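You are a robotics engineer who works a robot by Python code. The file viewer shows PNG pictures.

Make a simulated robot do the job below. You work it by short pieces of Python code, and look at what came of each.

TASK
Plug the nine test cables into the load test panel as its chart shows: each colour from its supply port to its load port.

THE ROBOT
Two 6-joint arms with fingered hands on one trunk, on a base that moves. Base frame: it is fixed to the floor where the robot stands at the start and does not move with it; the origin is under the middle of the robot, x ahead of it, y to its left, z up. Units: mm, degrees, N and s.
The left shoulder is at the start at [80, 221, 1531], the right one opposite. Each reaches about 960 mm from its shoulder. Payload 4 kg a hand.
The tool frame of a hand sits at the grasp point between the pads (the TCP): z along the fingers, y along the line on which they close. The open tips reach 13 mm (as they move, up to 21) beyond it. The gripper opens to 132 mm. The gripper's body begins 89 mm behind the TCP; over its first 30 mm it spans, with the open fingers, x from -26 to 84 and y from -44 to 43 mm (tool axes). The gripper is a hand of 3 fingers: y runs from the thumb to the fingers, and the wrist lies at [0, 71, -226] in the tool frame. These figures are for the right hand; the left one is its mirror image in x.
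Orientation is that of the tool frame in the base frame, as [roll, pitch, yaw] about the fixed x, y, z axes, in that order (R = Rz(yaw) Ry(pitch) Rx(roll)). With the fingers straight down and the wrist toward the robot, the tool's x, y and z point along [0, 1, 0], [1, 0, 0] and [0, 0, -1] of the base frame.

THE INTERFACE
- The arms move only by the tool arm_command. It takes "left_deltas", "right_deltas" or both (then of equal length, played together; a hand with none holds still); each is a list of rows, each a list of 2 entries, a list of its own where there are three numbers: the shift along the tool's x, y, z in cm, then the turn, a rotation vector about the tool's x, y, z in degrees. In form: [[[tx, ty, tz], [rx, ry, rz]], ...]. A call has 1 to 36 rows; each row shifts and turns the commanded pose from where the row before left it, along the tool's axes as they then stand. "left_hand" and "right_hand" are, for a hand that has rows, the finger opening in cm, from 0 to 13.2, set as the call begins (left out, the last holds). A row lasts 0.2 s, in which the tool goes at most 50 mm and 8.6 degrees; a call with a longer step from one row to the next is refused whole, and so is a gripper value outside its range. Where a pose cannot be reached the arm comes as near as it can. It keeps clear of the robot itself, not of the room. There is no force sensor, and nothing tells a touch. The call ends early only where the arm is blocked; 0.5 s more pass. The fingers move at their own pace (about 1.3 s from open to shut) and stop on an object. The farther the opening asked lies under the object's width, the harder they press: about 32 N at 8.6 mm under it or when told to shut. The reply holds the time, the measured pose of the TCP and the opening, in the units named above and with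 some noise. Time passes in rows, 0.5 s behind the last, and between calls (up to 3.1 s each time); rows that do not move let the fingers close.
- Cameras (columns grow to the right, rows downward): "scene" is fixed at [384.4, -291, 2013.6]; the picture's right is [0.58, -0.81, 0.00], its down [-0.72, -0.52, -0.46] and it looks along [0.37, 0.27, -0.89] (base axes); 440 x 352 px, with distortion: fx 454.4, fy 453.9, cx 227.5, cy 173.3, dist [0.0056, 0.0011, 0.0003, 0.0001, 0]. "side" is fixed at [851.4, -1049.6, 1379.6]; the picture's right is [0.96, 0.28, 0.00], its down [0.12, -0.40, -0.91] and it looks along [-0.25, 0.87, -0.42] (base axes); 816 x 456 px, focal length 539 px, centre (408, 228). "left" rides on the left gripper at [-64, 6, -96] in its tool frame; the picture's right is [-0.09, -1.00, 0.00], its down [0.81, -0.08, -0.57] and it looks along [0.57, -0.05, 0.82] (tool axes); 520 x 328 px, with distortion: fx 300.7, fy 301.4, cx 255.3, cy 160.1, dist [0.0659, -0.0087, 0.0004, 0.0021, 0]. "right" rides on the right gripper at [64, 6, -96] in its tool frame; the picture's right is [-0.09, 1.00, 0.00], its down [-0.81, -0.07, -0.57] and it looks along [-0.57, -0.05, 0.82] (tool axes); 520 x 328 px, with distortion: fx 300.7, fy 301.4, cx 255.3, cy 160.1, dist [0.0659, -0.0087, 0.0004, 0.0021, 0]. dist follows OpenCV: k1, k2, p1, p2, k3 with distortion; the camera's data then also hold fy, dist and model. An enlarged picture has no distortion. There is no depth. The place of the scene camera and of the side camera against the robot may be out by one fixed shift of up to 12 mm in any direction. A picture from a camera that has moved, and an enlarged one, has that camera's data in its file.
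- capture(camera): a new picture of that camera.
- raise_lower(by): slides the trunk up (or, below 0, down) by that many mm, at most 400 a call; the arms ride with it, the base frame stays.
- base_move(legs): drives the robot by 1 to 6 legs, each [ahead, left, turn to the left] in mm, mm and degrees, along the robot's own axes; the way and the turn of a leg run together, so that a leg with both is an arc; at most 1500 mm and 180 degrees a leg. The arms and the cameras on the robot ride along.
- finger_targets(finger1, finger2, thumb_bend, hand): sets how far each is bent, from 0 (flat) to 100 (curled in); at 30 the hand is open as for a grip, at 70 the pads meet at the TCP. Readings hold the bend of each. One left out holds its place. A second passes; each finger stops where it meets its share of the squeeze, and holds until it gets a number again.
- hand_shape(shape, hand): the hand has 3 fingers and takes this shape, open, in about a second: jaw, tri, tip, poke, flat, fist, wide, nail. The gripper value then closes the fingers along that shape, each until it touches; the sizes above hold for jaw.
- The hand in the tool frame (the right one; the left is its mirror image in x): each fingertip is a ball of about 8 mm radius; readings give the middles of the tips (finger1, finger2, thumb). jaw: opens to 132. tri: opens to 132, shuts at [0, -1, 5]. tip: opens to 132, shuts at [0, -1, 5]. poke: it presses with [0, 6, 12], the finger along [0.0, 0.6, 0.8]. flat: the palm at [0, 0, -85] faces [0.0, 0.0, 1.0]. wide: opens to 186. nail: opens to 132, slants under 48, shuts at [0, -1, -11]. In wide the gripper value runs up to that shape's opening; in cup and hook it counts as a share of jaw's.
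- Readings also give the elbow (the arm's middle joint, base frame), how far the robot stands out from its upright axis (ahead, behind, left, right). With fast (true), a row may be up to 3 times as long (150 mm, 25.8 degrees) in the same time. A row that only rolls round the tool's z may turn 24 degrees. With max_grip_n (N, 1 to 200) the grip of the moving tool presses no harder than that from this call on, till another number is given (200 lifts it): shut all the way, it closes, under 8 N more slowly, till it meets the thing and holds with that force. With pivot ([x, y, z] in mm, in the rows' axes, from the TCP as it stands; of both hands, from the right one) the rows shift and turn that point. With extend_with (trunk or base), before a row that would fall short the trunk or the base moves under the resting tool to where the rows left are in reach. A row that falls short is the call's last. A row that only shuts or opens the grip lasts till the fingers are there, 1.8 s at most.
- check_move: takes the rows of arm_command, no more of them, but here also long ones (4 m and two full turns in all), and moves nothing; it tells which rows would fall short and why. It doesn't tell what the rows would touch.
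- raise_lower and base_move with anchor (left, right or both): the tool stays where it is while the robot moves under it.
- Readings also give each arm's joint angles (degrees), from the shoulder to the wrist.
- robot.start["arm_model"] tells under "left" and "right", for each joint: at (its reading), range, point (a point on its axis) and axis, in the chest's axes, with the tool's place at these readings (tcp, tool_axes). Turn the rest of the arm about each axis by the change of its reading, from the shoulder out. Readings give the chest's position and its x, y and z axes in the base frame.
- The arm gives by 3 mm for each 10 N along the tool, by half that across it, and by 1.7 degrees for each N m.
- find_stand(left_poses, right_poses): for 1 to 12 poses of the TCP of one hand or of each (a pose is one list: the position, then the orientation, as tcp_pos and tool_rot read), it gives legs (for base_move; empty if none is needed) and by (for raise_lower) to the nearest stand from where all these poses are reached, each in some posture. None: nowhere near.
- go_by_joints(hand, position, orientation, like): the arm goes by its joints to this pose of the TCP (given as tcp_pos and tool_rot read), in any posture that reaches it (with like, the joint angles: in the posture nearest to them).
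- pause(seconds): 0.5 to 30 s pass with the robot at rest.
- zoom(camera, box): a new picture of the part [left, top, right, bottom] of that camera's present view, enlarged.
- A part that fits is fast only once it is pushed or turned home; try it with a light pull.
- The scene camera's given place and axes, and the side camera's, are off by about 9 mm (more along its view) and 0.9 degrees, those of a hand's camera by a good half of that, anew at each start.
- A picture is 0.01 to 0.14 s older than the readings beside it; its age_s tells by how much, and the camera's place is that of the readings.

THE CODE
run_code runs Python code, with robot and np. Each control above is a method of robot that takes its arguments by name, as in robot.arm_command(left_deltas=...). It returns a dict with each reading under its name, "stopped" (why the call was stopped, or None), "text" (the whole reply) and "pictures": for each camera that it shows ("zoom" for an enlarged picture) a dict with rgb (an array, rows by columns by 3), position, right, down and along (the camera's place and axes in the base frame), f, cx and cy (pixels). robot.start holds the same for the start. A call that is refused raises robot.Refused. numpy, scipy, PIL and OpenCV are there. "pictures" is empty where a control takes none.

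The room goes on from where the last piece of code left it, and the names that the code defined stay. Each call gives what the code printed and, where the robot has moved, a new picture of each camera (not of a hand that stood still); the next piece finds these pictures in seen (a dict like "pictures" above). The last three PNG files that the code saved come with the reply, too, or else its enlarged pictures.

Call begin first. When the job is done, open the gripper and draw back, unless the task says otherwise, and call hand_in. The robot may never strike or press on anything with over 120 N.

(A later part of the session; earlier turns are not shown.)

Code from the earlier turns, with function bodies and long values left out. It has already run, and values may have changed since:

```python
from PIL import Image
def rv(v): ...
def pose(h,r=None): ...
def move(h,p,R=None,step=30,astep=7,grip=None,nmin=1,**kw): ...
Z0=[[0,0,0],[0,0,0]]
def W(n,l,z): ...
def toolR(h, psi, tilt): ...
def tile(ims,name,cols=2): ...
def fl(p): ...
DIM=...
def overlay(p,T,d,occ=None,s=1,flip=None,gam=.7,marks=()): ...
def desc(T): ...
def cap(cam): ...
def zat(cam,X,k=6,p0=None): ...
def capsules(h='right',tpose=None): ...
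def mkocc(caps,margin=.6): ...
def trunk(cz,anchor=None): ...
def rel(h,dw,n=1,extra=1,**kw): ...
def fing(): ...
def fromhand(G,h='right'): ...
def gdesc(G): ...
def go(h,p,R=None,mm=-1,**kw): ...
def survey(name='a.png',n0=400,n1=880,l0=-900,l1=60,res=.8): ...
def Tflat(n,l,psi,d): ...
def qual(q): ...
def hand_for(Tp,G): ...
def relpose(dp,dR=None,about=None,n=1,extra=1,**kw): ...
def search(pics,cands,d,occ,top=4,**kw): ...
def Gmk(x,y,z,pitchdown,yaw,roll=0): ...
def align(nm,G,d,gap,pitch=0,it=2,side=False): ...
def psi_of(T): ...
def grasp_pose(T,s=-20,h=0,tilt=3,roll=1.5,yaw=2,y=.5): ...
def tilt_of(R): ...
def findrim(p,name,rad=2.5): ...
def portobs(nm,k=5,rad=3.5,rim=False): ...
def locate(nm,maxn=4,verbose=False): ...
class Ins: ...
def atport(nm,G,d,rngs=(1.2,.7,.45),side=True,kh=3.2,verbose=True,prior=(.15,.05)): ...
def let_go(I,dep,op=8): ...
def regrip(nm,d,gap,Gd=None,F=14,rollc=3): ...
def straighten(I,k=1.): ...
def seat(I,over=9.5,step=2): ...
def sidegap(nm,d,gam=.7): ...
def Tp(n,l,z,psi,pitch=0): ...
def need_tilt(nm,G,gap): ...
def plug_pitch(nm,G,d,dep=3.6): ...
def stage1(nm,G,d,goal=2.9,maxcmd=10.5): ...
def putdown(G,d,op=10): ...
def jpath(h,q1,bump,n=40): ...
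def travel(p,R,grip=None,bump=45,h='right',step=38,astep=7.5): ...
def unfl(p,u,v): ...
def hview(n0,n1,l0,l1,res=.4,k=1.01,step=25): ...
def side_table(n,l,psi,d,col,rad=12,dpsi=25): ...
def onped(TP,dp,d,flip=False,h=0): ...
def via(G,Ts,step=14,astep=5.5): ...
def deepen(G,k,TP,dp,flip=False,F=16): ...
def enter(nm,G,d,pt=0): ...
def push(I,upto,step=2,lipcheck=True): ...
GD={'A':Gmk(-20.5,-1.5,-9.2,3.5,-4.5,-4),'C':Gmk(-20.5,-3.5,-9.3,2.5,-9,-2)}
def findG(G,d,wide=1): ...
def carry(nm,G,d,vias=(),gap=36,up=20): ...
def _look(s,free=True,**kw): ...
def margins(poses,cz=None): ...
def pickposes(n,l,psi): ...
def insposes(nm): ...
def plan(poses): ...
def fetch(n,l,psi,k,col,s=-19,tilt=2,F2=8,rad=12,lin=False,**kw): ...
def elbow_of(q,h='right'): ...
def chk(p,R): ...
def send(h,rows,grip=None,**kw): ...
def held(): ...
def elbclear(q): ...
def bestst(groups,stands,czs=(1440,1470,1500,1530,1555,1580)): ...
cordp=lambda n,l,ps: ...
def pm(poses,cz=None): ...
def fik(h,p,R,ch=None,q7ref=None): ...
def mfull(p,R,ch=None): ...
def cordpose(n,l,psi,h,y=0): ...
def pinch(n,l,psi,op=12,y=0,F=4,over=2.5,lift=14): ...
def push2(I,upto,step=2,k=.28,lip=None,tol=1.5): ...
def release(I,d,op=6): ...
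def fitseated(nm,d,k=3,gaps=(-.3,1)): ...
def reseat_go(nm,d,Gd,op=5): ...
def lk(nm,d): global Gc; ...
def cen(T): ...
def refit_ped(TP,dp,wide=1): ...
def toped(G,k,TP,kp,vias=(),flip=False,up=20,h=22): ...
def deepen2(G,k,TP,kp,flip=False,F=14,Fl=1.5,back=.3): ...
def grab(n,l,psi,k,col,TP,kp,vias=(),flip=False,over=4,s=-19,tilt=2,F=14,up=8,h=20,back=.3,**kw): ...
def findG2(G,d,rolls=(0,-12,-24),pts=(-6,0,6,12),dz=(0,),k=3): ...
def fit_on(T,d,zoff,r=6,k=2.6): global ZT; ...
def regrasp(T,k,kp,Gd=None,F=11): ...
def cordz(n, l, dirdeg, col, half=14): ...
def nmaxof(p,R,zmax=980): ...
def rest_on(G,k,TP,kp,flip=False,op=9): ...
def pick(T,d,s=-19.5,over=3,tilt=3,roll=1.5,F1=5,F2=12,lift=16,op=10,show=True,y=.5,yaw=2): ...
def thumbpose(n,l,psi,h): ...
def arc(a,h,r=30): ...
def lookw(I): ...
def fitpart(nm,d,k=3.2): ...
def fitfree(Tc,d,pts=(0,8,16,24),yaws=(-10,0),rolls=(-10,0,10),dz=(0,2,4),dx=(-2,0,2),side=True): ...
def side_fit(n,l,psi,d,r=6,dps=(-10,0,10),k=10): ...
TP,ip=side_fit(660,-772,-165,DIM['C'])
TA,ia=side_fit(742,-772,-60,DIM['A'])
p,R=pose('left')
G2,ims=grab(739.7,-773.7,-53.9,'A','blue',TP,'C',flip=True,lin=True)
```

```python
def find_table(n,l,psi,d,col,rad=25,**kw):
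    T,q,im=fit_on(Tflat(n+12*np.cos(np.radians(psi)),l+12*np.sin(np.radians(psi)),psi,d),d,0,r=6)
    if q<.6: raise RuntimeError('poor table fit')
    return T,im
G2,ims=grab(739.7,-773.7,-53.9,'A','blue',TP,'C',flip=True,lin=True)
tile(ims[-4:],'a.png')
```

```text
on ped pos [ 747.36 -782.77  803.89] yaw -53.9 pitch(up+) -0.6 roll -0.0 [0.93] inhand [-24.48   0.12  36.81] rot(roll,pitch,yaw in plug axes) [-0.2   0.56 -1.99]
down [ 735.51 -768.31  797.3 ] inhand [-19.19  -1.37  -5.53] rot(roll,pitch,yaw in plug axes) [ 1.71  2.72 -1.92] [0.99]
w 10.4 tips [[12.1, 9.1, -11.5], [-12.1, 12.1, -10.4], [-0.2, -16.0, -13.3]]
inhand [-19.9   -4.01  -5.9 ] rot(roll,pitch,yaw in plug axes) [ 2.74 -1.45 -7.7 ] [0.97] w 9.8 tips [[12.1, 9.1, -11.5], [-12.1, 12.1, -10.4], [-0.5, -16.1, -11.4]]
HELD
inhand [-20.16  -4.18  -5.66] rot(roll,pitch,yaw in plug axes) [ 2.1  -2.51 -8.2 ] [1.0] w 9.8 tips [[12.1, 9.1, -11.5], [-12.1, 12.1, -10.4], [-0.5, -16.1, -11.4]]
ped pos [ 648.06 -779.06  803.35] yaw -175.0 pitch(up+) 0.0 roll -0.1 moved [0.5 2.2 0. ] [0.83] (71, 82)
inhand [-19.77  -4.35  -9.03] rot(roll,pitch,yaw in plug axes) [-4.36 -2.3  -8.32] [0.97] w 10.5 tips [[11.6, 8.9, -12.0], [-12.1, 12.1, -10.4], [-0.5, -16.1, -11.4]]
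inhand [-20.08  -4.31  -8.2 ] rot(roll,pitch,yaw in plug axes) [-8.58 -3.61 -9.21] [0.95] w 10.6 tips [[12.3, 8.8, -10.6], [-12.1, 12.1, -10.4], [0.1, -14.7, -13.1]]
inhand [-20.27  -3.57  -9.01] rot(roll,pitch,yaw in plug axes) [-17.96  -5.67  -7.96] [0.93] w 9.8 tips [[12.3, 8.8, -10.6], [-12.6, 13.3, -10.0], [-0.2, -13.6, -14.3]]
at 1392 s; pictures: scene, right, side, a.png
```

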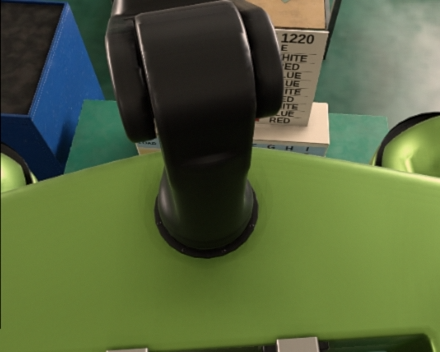

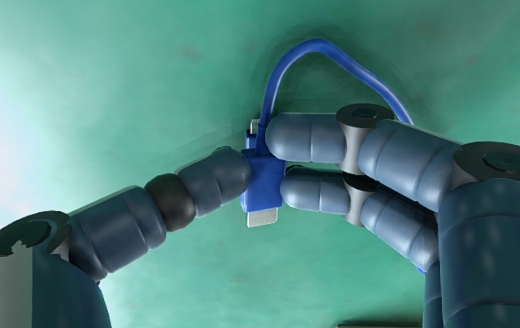

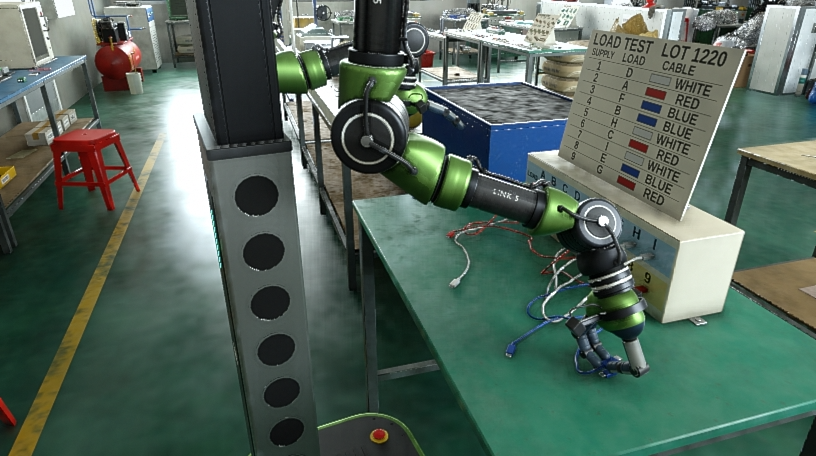

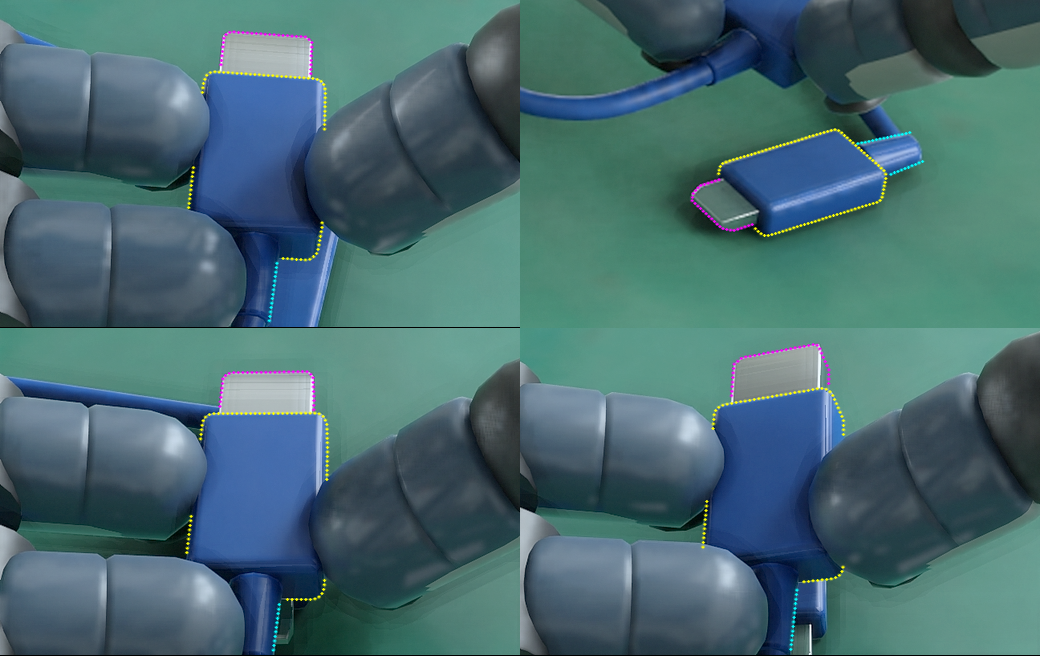

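```python
G=G2
Gh=Gmk(*G[0],0,G[1] is None or -8,0)   # treat the hand as level for the pull
rel('right',[0,0,12],n=2)
via(Gh,[Tp(740,-815,840,-20)])
trunk(1470,'right')
via(Gh,[Tp(790,-880,840,-30)],step=10); send('right',[Z0])
i0=zat('side',W(680,-660,810),3.2)['rgb']; Image.fromarray(i0).save('a.png')
G,q,im=findG(G,DIM['A'])
```

```text
inhand [-20.26  -3.38  -8.49] rot(roll,pitch,yaw in plug axes) [-22.97  -4.77  -7.73] [0.99] w 9.5 tips [[11.7, 8.6, -11.3], [-11.7, 13.0, -10.2], [0.1, -12.7, -13.9]]
at 1399 s; pictures: scene, right, left, side, a.png
```

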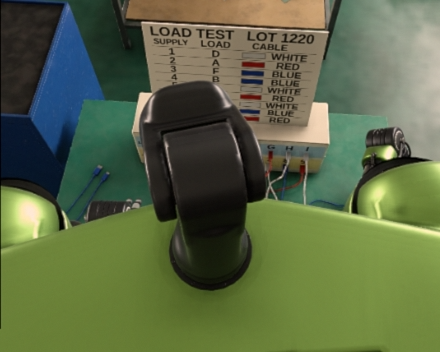

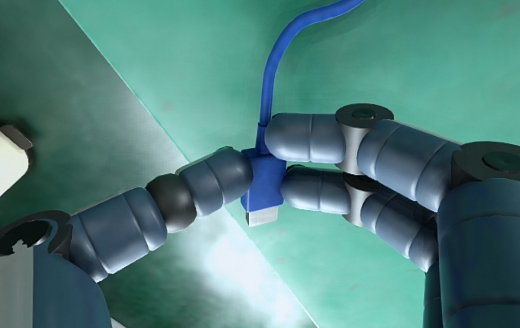

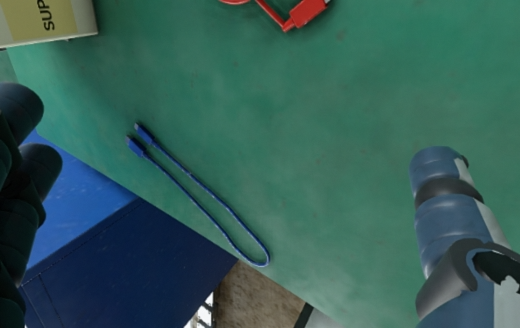

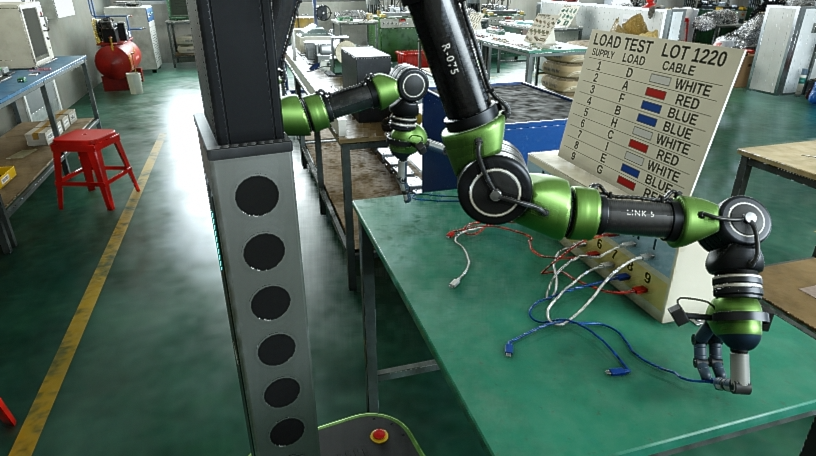

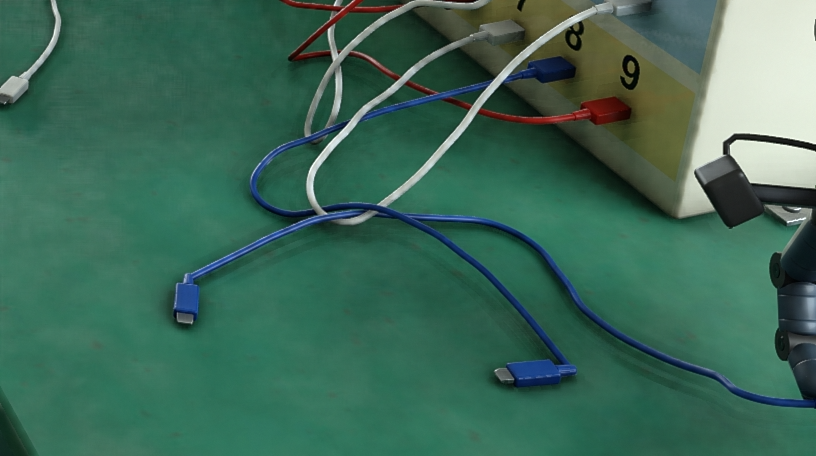

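```python
dA=DIM['A']; dC=DIM['C']
send('right',[Z0],grip=0,max_grip_n=8)
via(Gh,[Tp(735,-850,840,-25)]); trunk(1545,'right')
via(Gh,[Tp(665,-830,840,-20)],step=10); send('right',[Z0])
G,q,im=findG2(G,dA) if False else findG(G,dA)
survey('a.png',500,880,-900,-450,.4); print(gdesc(GD['A']))
```

```text
inhand [-20.23  -3.67  -7.72] rot(roll,pitch,yaw in plug axes) [-22.03  -4.56  -8.04] [0.94] w 8.9 tips [[11.7, 8.6, -11.3], [-12.3, 13.3, -11.0], [0.6, -13.9, -12.8]]
inhand [-20.5  -1.5  -9.2] rot(roll,pitch,yaw in plug axes) [-4.  5. -4.]
at 1405 s; pictures: scene, right, left, side, a.png
```

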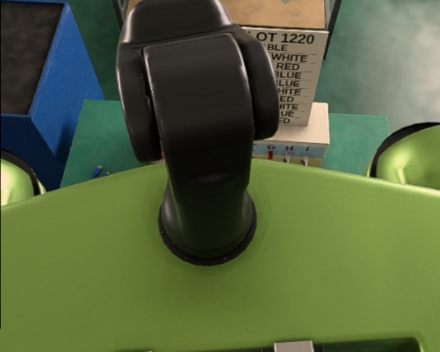

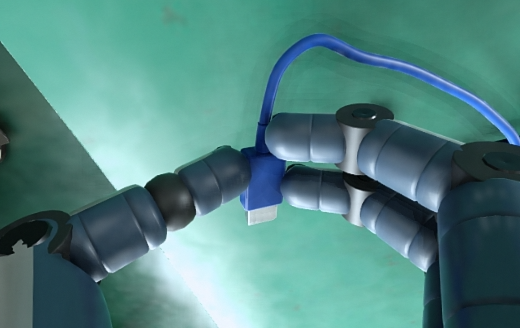

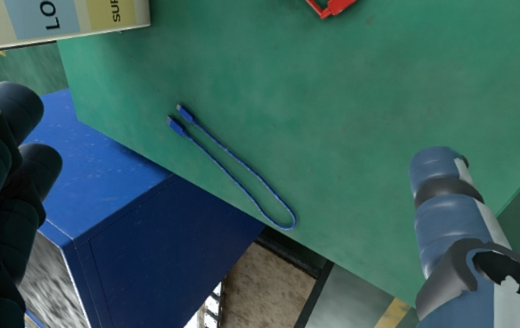

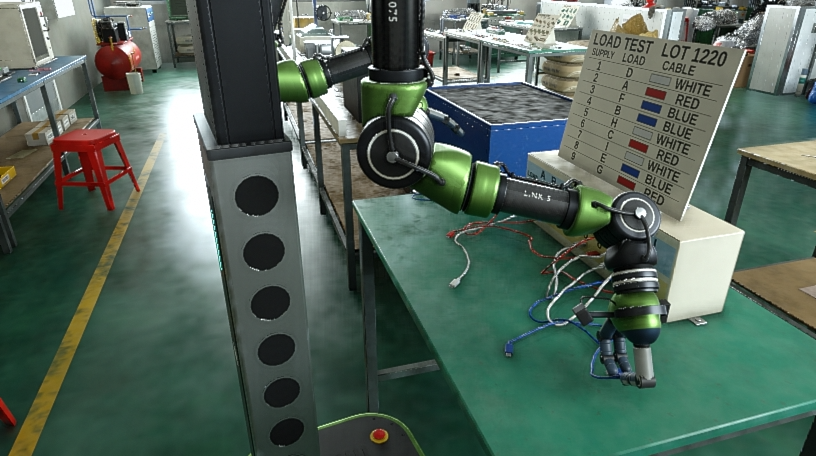

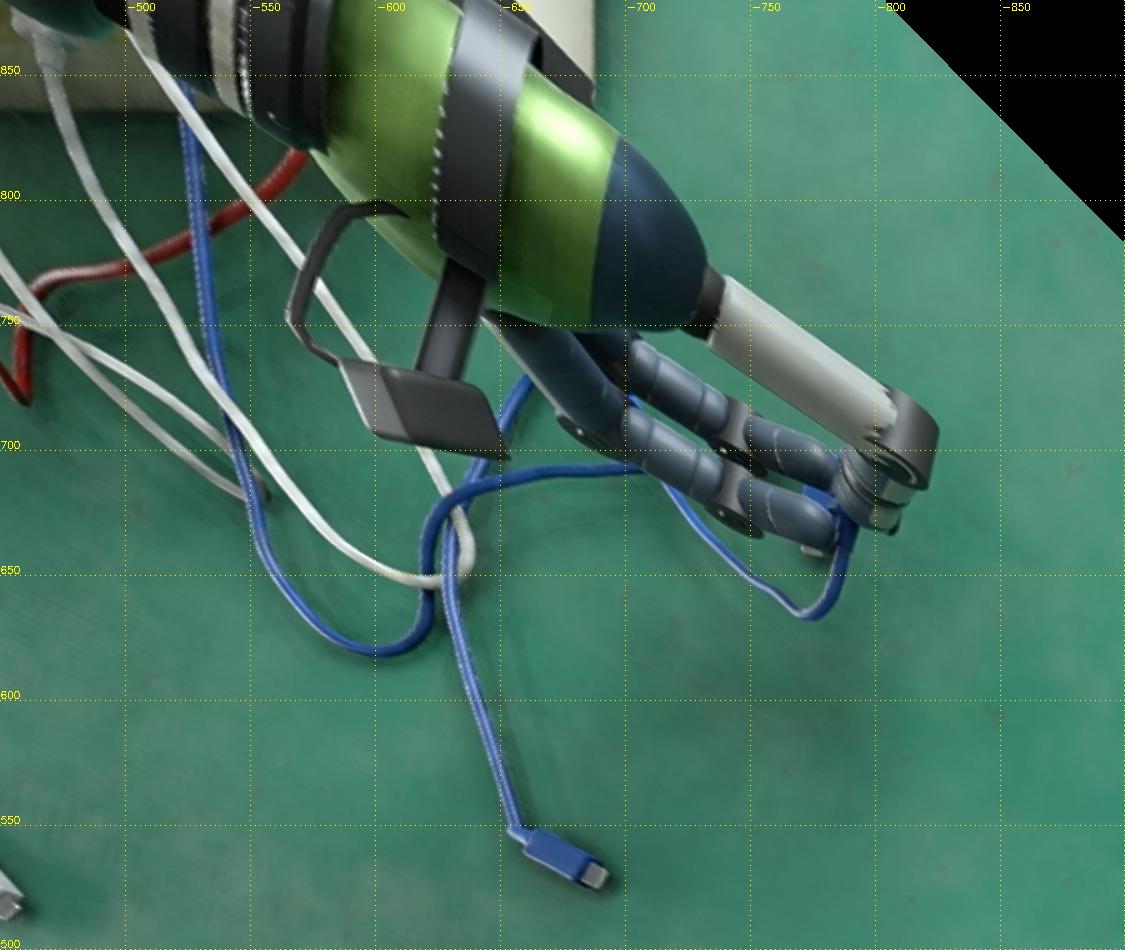

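```python
via(Gh,[Tp(655,-800,838,-5),Tp(688,-780,836,-5)],step=10); send('right',[Z0])
TP=Tflat(662,-777,178,dC)
TP2,ip=refit_ped(TP,dC)
G,q,im=findG(G,dA)
tile([ip,im,fl(zat('right',W(670,-778,805),1.3)),zat('side',W(670,-760,810),5)['rgb'][64:392,148:668]],'a.png')
```

```text
ped pos [ 674.94 -772.46  803.35] yaw -173.9 pitch(up+) 0.0 roll 0.0 moved [-12.8  -5.   -0. ] [0.22] (18, 60)
inhand [-20.18  -3.66  -7.75] rot(roll,pitch,yaw in plug axes) [-22.17  -4.44  -7.97] [0.94] w 8.9 tips [[11.7, 8.6, -11.3], [-12.3, 13.3, -11.0], [0.6, -13.9, -12.8]]
at 1409 s; pictures: scene, right, side, a.png
```

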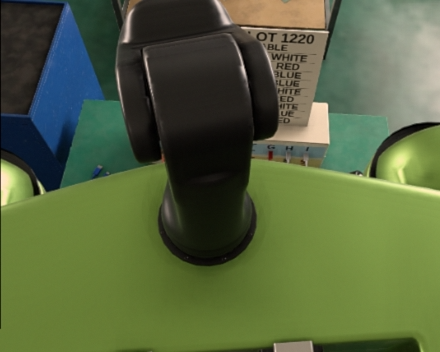

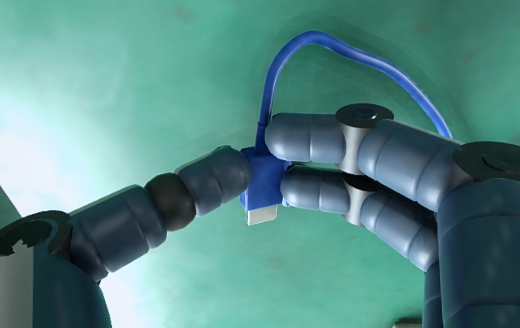

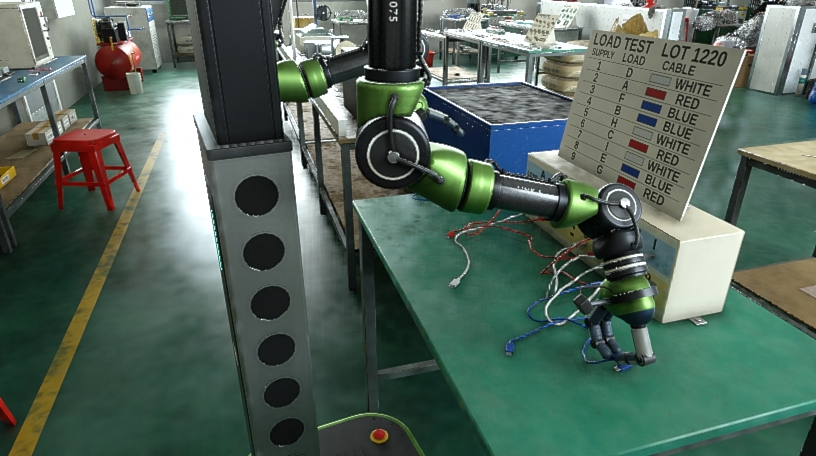

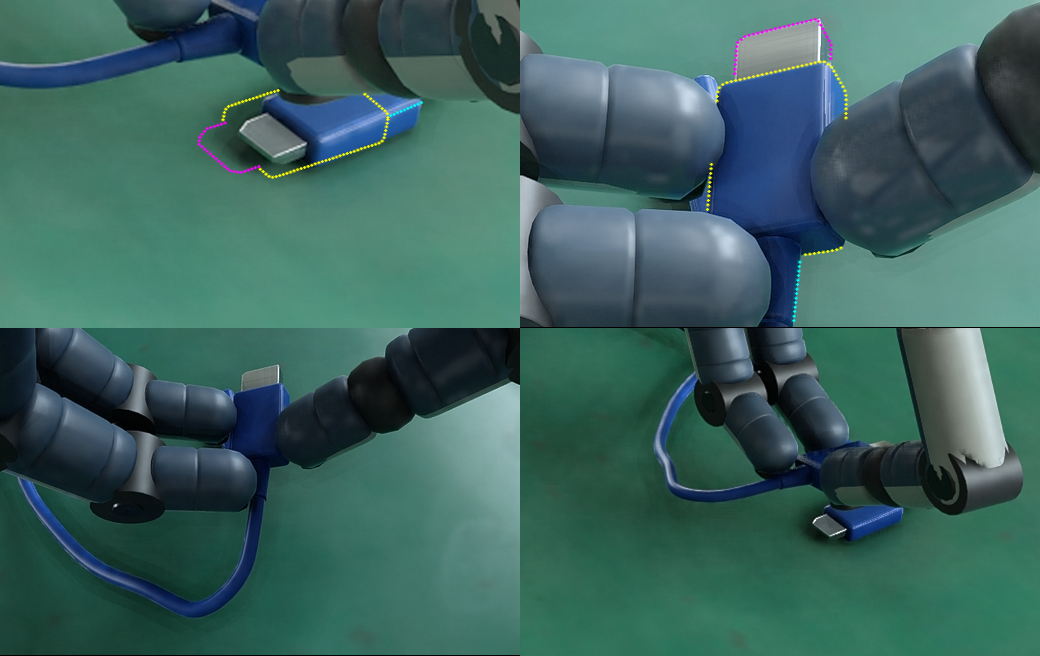

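```python
via(Gh,[Tp(705,-772,846,3)],step=10); send('right',[Z0])
TP2,ip=refit_ped(Tflat(682,-772,-172,dC),dC)
tile([ip,fl(zat('right',W(680,-772,805),1.1))],'a.png')
```

```text
ped pos [ 685.3  -772.    803.35] yaw -170.5 pitch(up+) 0.0 roll -0.1 moved [-3.3  0.5  0. ] [0.89] (70, 80)
at 1410 s; pictures: scene, right, side, a.png
```

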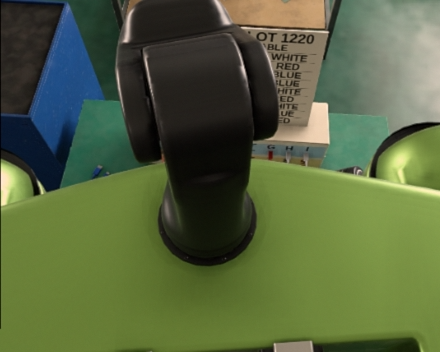

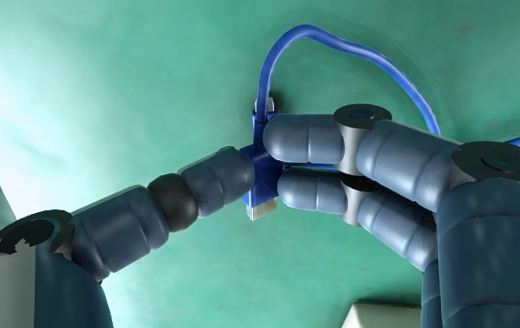

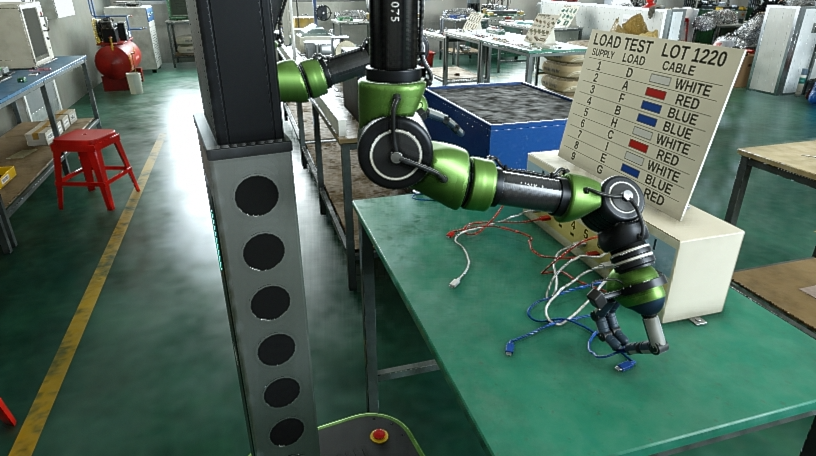

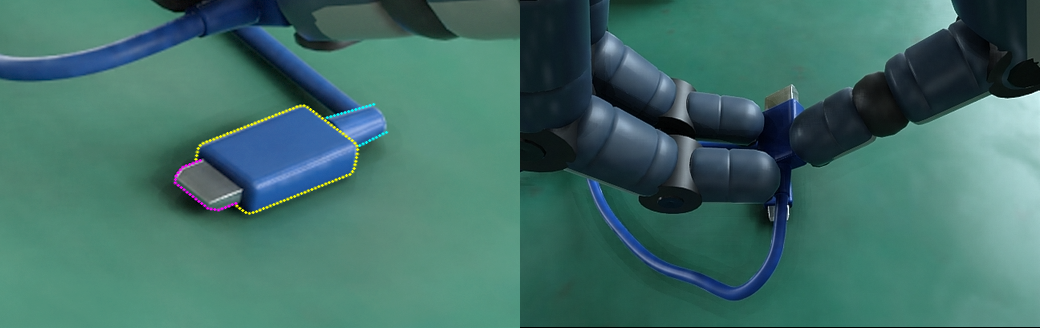

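```python
Gl=Gmk(-20.2,-3.0,-7.7,-3,-8,-4)
Tq=onped(TP2,dC,dA,True,h=0); sh=Tq[1]@[-1,-1,0]
for h_,st in ((9,8),(2.5,3)): go('right',*hand_for((Tq[0]+sh+[0,0,h_],Tq[1]),Gl),step=st)
send('right',[Z0]*2,grip=0,max_grip_n=1.5)
go('right',*hand_for((Tq[0]+sh+[0,0,-.5],Tq[1]),Gl),step=1); send('right',[Z0])
G1,q,i0=findG(Gmk(-20.2,-3.4,-8.2,-3,-8,-10),dA); print(desc(fromhand(G1)))
tile([i0,zat('side',Tq[0]+Tq[1]@[-12,0,0],10)['rgb'][64:392,148:668]],'a.png')
```

```text
inhand [-20.26  -3.99  -7.18] rot(roll,pitch,yaw in plug axes) [-3.87 -2.58 -8.49] [0.95] w 9.0 tips [[12.2, 9.1, -11.3], [-12.0, 11.9, -10.0], [0.1, -16.0, -12.5]]
pos [ 707.89 -769.31  809.75] yaw 9.1 pitch(up+) -0.3 roll -0.1
at 1415 s; pictures: scene, right, side, a.png
```

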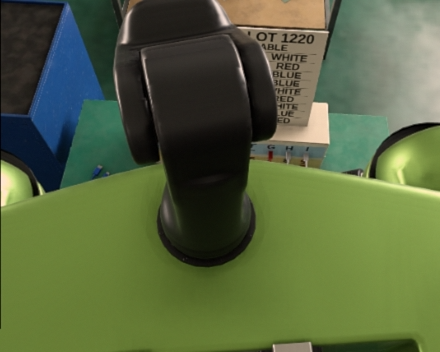

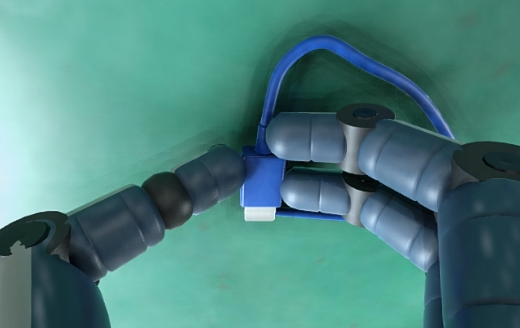

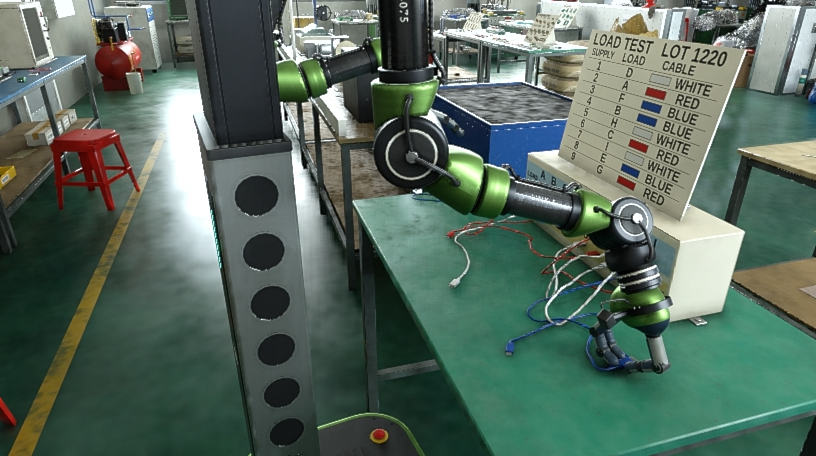

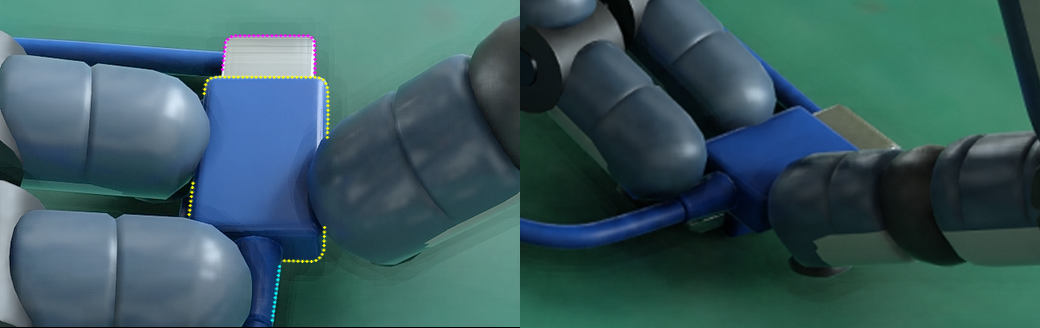

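```python
send('right',[Z0]*3,grip=dA['W']+4,max_grip_n=200)
T,q,i0=fit_on((Tq[0]+sh,Tq[1]),dA,dC['H'],r=4.5); print(fing())
tile([i0,zat('side',Tq[0]+Tq[1]@[-12,0,0],10)['rgb'][64:392,148:668]],'a.png')
```

```text
on ped pos [ 708.35 -773.66  810.58] yaw -6.9 pitch(up+) 0.1 roll 0.0 [0.32] inhand [-19.88  -8.2  -10.98] rot(roll,pitch,yaw in plug axes) [ -3.41  -3.75 -24.46]
w 20.8 tips [[12.1, 17.6, -11.2], [-12.5, 19.2, -11.1], [-0.2, -19.0, -12.6]]
at 1416 s; pictures: scene, right, side, a.png
```

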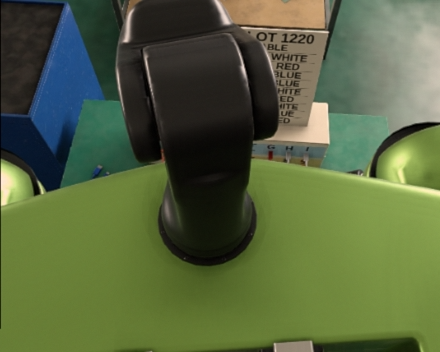

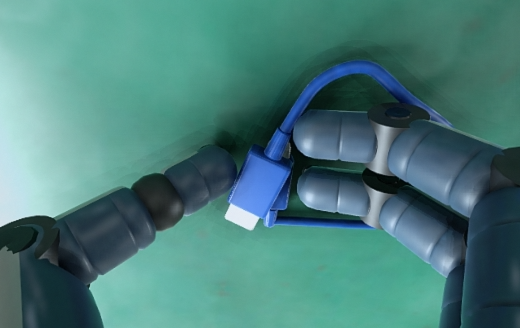

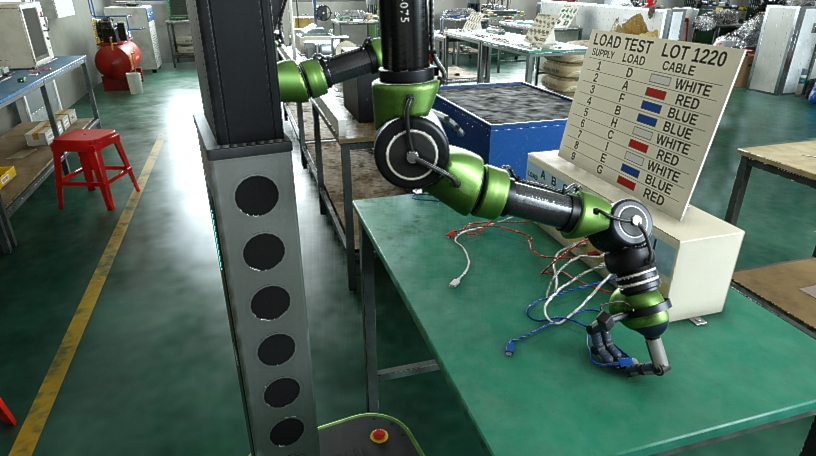

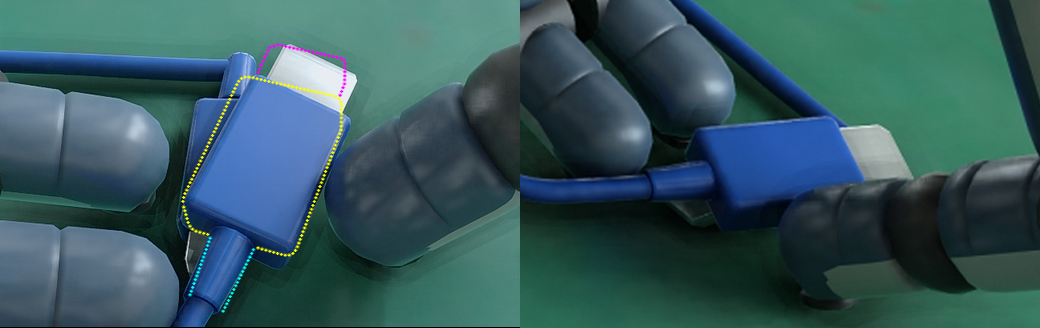

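```python
send('right',[Z0]*4,grip=0,max_grip_n=2)
T,ims=fitfree((Tq[0]+sh,Tq[1]),dA,pts=(-4,0,4),yaws=(-8,-4,0),rolls=(0,8,16,24),dz=(-2,-1,0),dx=(-2,0,2),side=False); print(fing())
tile(ims+[zat('side',Tq[0]+Tq[1]@[-12,0,0],10)['rgb'][64:392,148:668]],'a.png')
```

```text
hand pos [ 707.9  -768.38  811.77] yaw 5.8 pitch(up+) 2.0 roll 4.9 [0.99] inhand [-21.07  -2.89 -11.85] rot(roll,pitch,yaw in plug axes) [  0.91  -5.72 -11.46]
w 9.9 tips [[12.2, 12.5, -11.5], [-12.4, 14.0, -9.6], [-0.6, -14.0, -12.7]]
at 1417 s; pictures: scene, right, side, a.png
```

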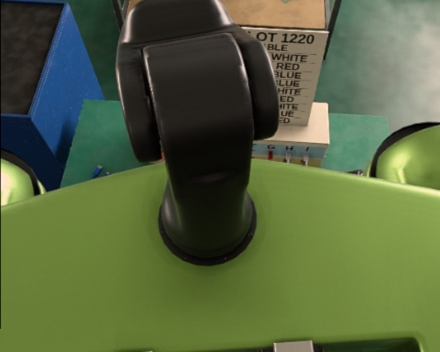

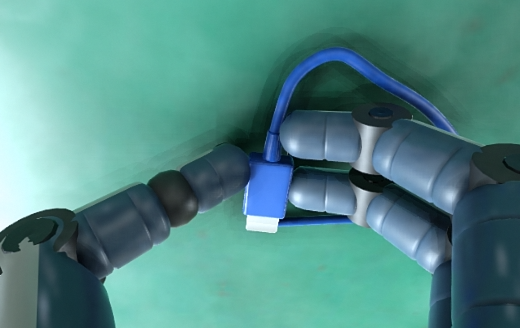

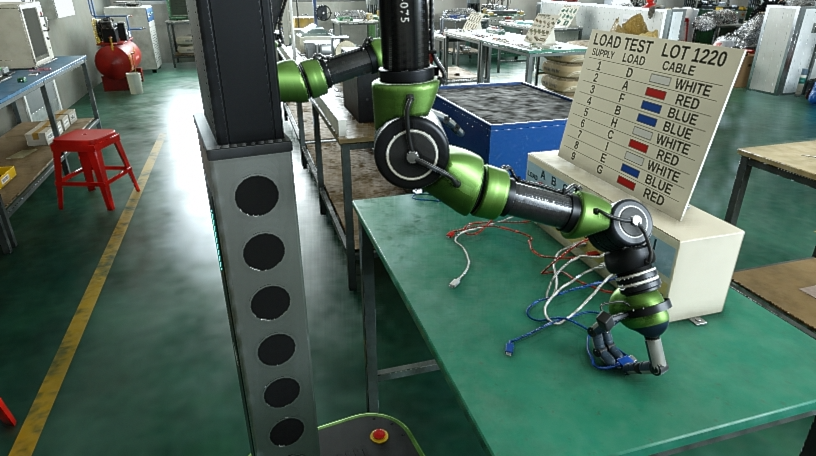

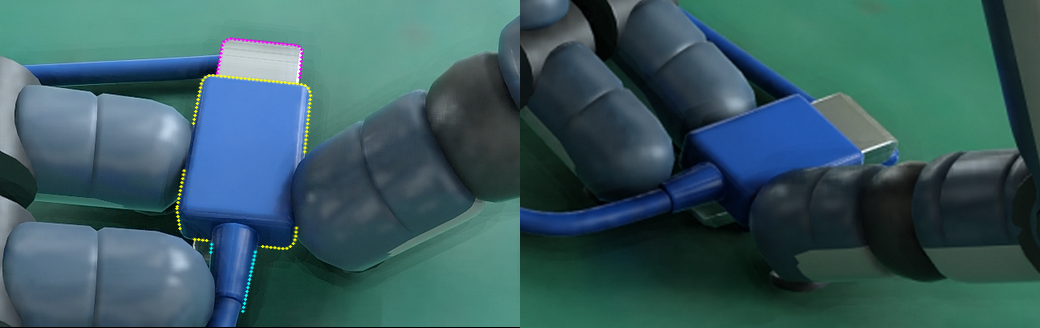

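```python
G=Gmk(-21.07,-2.9,-11.85,-5.7,-11.5,0.9)
send('right',[Z0],grip=0,max_grip_n=4)
rel('right',[0,0,4],n=2)
c=Tq[0]+Tq[1]@[-12,0,0]; Rn=Tq[1]@rv([0,0,-27]); Tn=(c+Rn@[11,1.5,0],Rn)
go('right',*hand_for((Tn[0]+[0,0,3],Tn[1]),G),step=3,astep=4); go('right',*hand_for(Tn,G),step=2); send('right',[Z0])
send('right',[Z0]*3,grip=dA['W']+5,max_grip_n=200)
T,q,i0=fit_on((Tn[0],Tn[1]@rv([0,0,-4])),dA,dC['H'],r=4.5); print(fing())
tile([i0,zat('side',Tq[0]+Tq[1]@[-12,0,0],10)['rgb'][64:392,148:668]],'a.png')
```

```text
on ped pos [ 702.94 -776.72  810.6 ] yaw -36.6 pitch(up+) 0.1 roll 0.1 [0.23] inhand [-17.24  -9.6  -10.56] rot(roll,pitch,yaw in plug axes) [  1.86  -6.02 -30.66]
w 21.9 tips [[12.0, 18.4, -11.6], [-11.8, 18.8, -11.0], [0.0, -19.7, -11.9]]
at 1424 s; pictures: scene, right, side, a.png
```

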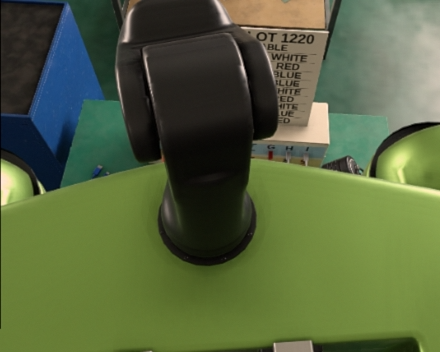

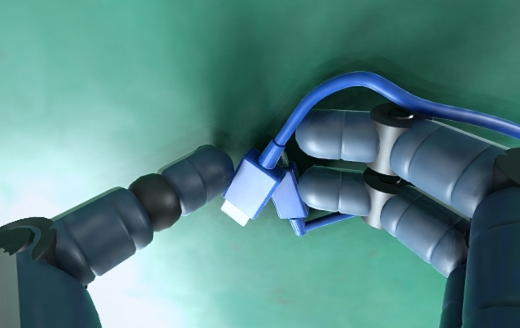

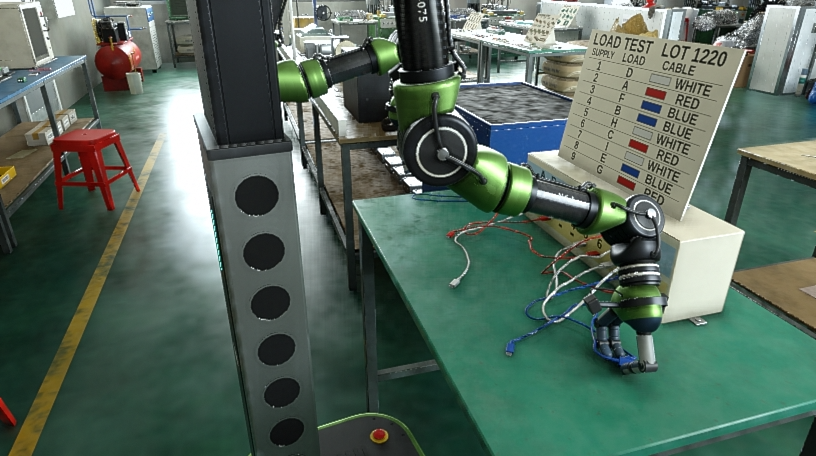

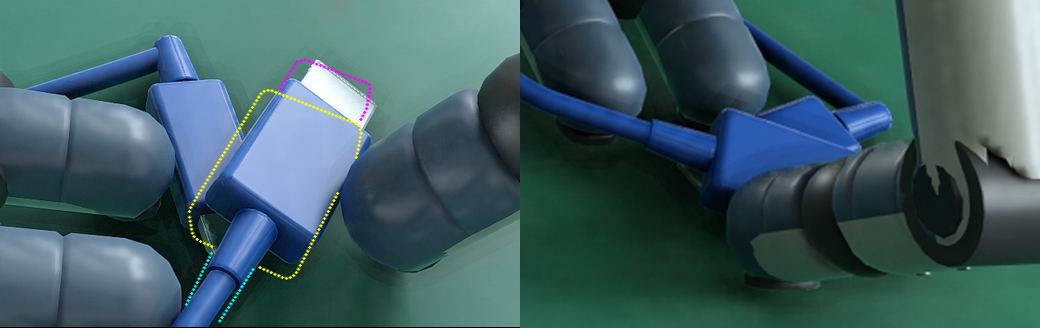

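```python
relpose(pose('right')[1]@np.array([0,-5.,0]),n=2)
send('right',[Z0]*2,grip=30,max_grip_n=200)
rel('right',[0,0,45],n=5); send('right',[Z0])
tile([fl(zat('right',W(695,-780,805),1.3)),zat('side',W(690,-770,805),6)['rgb'][64:392,148:668]],'a.png')
```

```text
at 1428 s; pictures: scene, right, side, a.png
```

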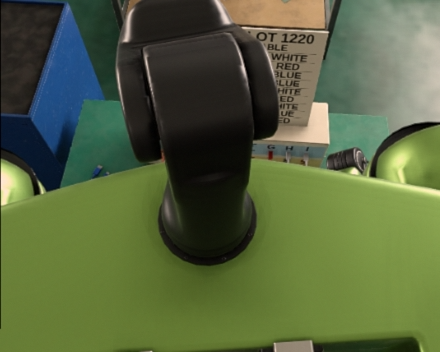

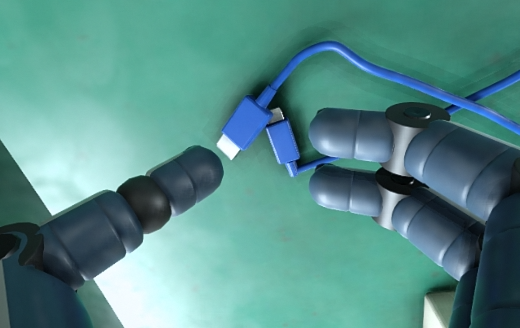

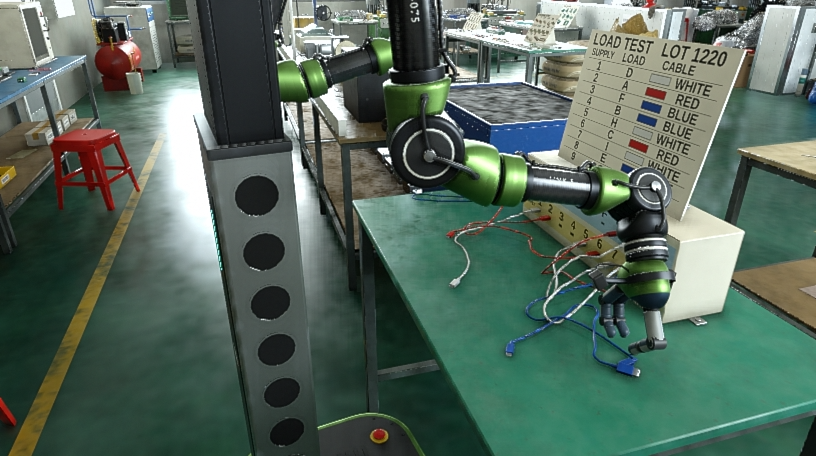

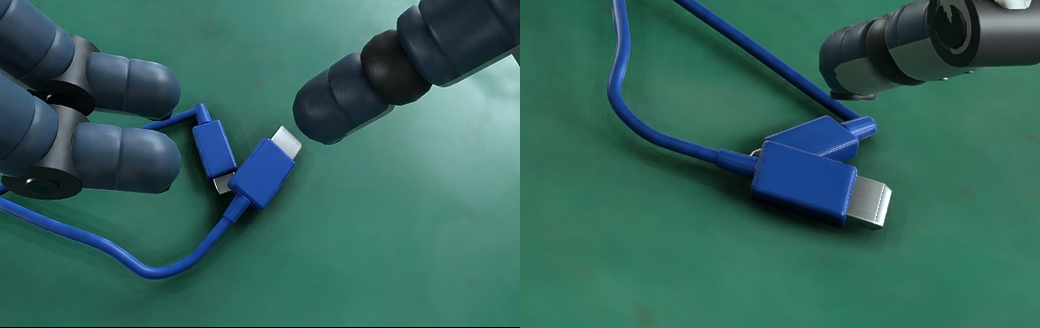

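```python
go('right',W(735,-745,900),toolR('right',-10,2),step=20); send('right',[Z0])
Image.fromarray(hview(560,780,-830,-590,.3)).save('b.png')
go('right',W(790,-860,900),toolR('right',-10,2),step=20); send('right',[Z0])
survey('a.png',500,880,-900,-450,.4)
```

```text
at 1431 s; pictures: scene, right, side, b.png, a.png
```

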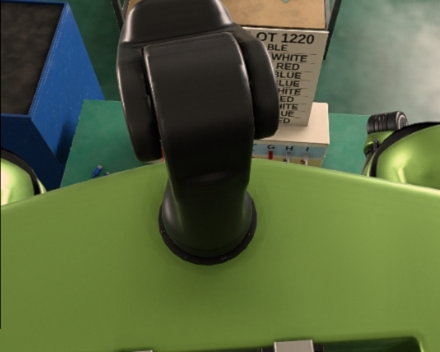

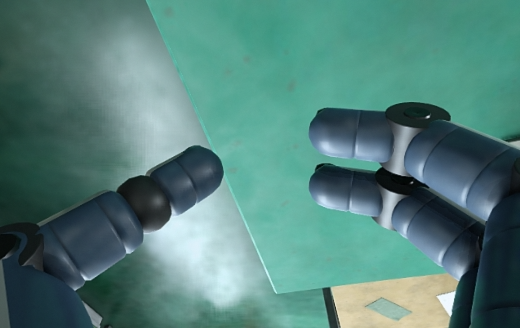

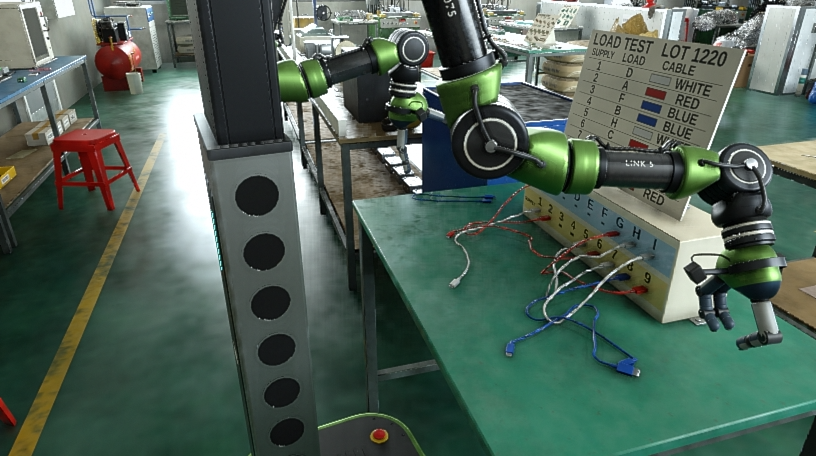

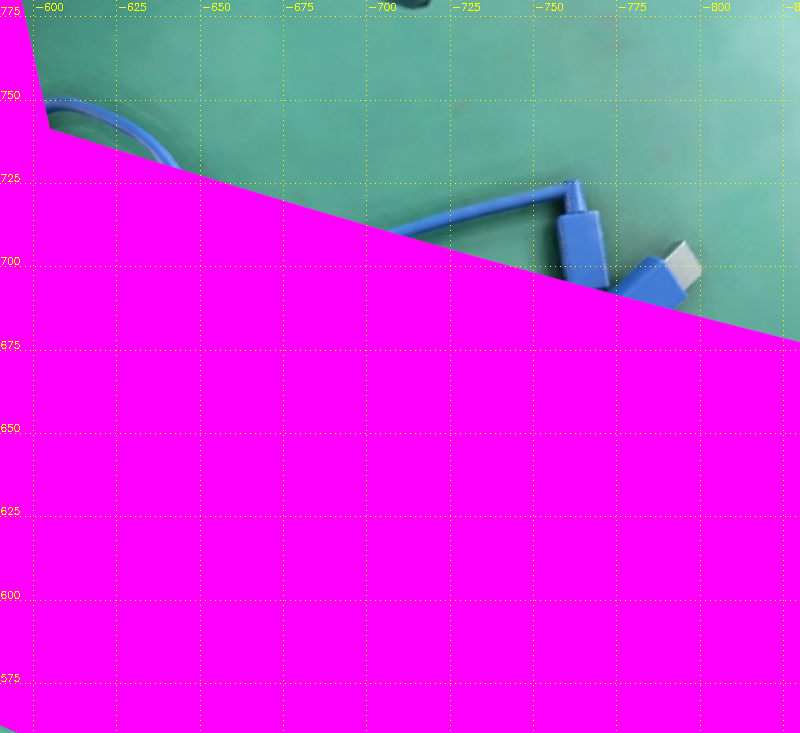

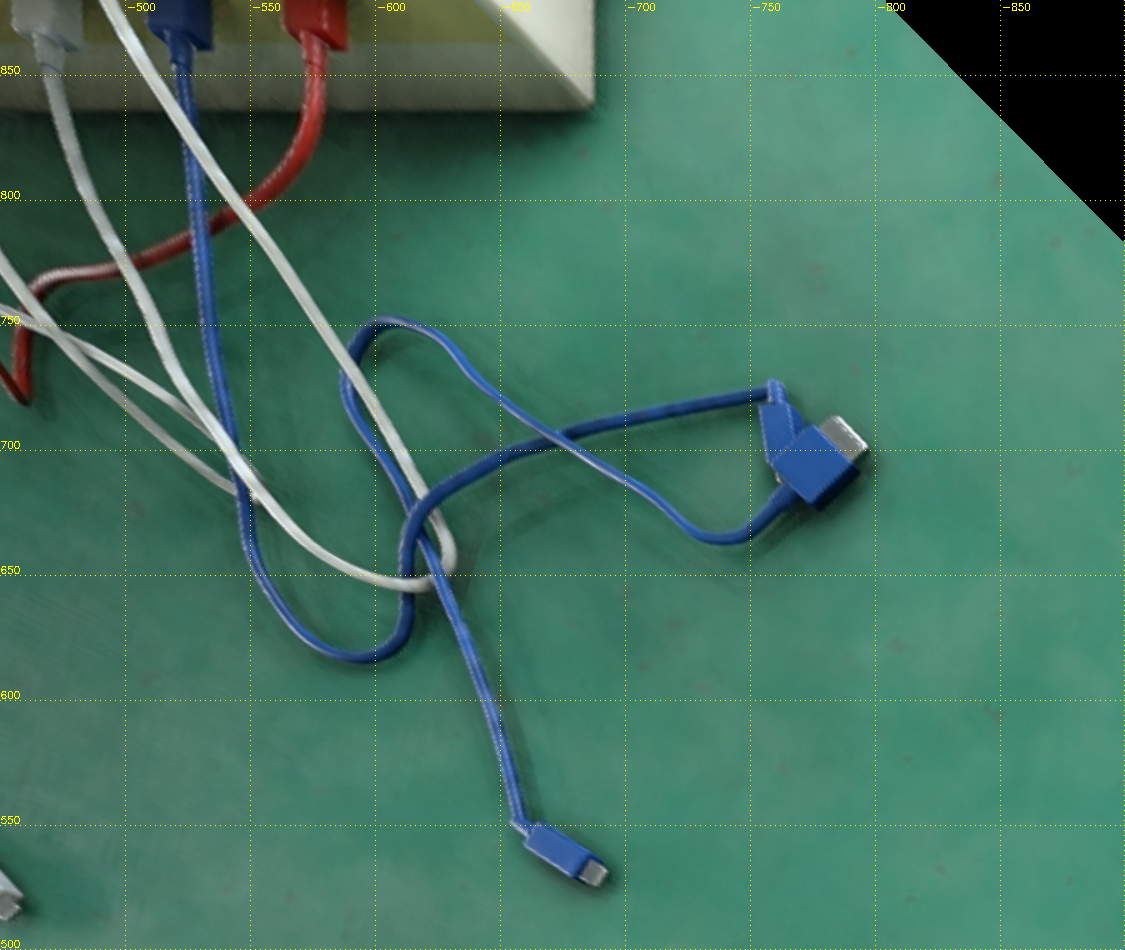

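```python
go('right',W(720,-780,880),toolR('right',20,2),step=25); go('right',*cordpose(678,-722,58,50),step=20); send('right',[Z0])
b,ims=cordz(680,-720,58,'blue')
tile(ims+[fl(cap('right'))],'a.png')
```

```text
code160:11: RuntimeWarning: invalid value encountered in divide
  w=np.clip(sc-sc.max()*.85,0,None); c=(X*w[...,None]).sum((0,1))/w.sum(); best.append(Pn(c).round(1));
[array([nan, nan, nan]), array([nan, nan, nan]), array([nan, nan, nan])]
at 1435 s; pictures: scene, right, side, a.png
```

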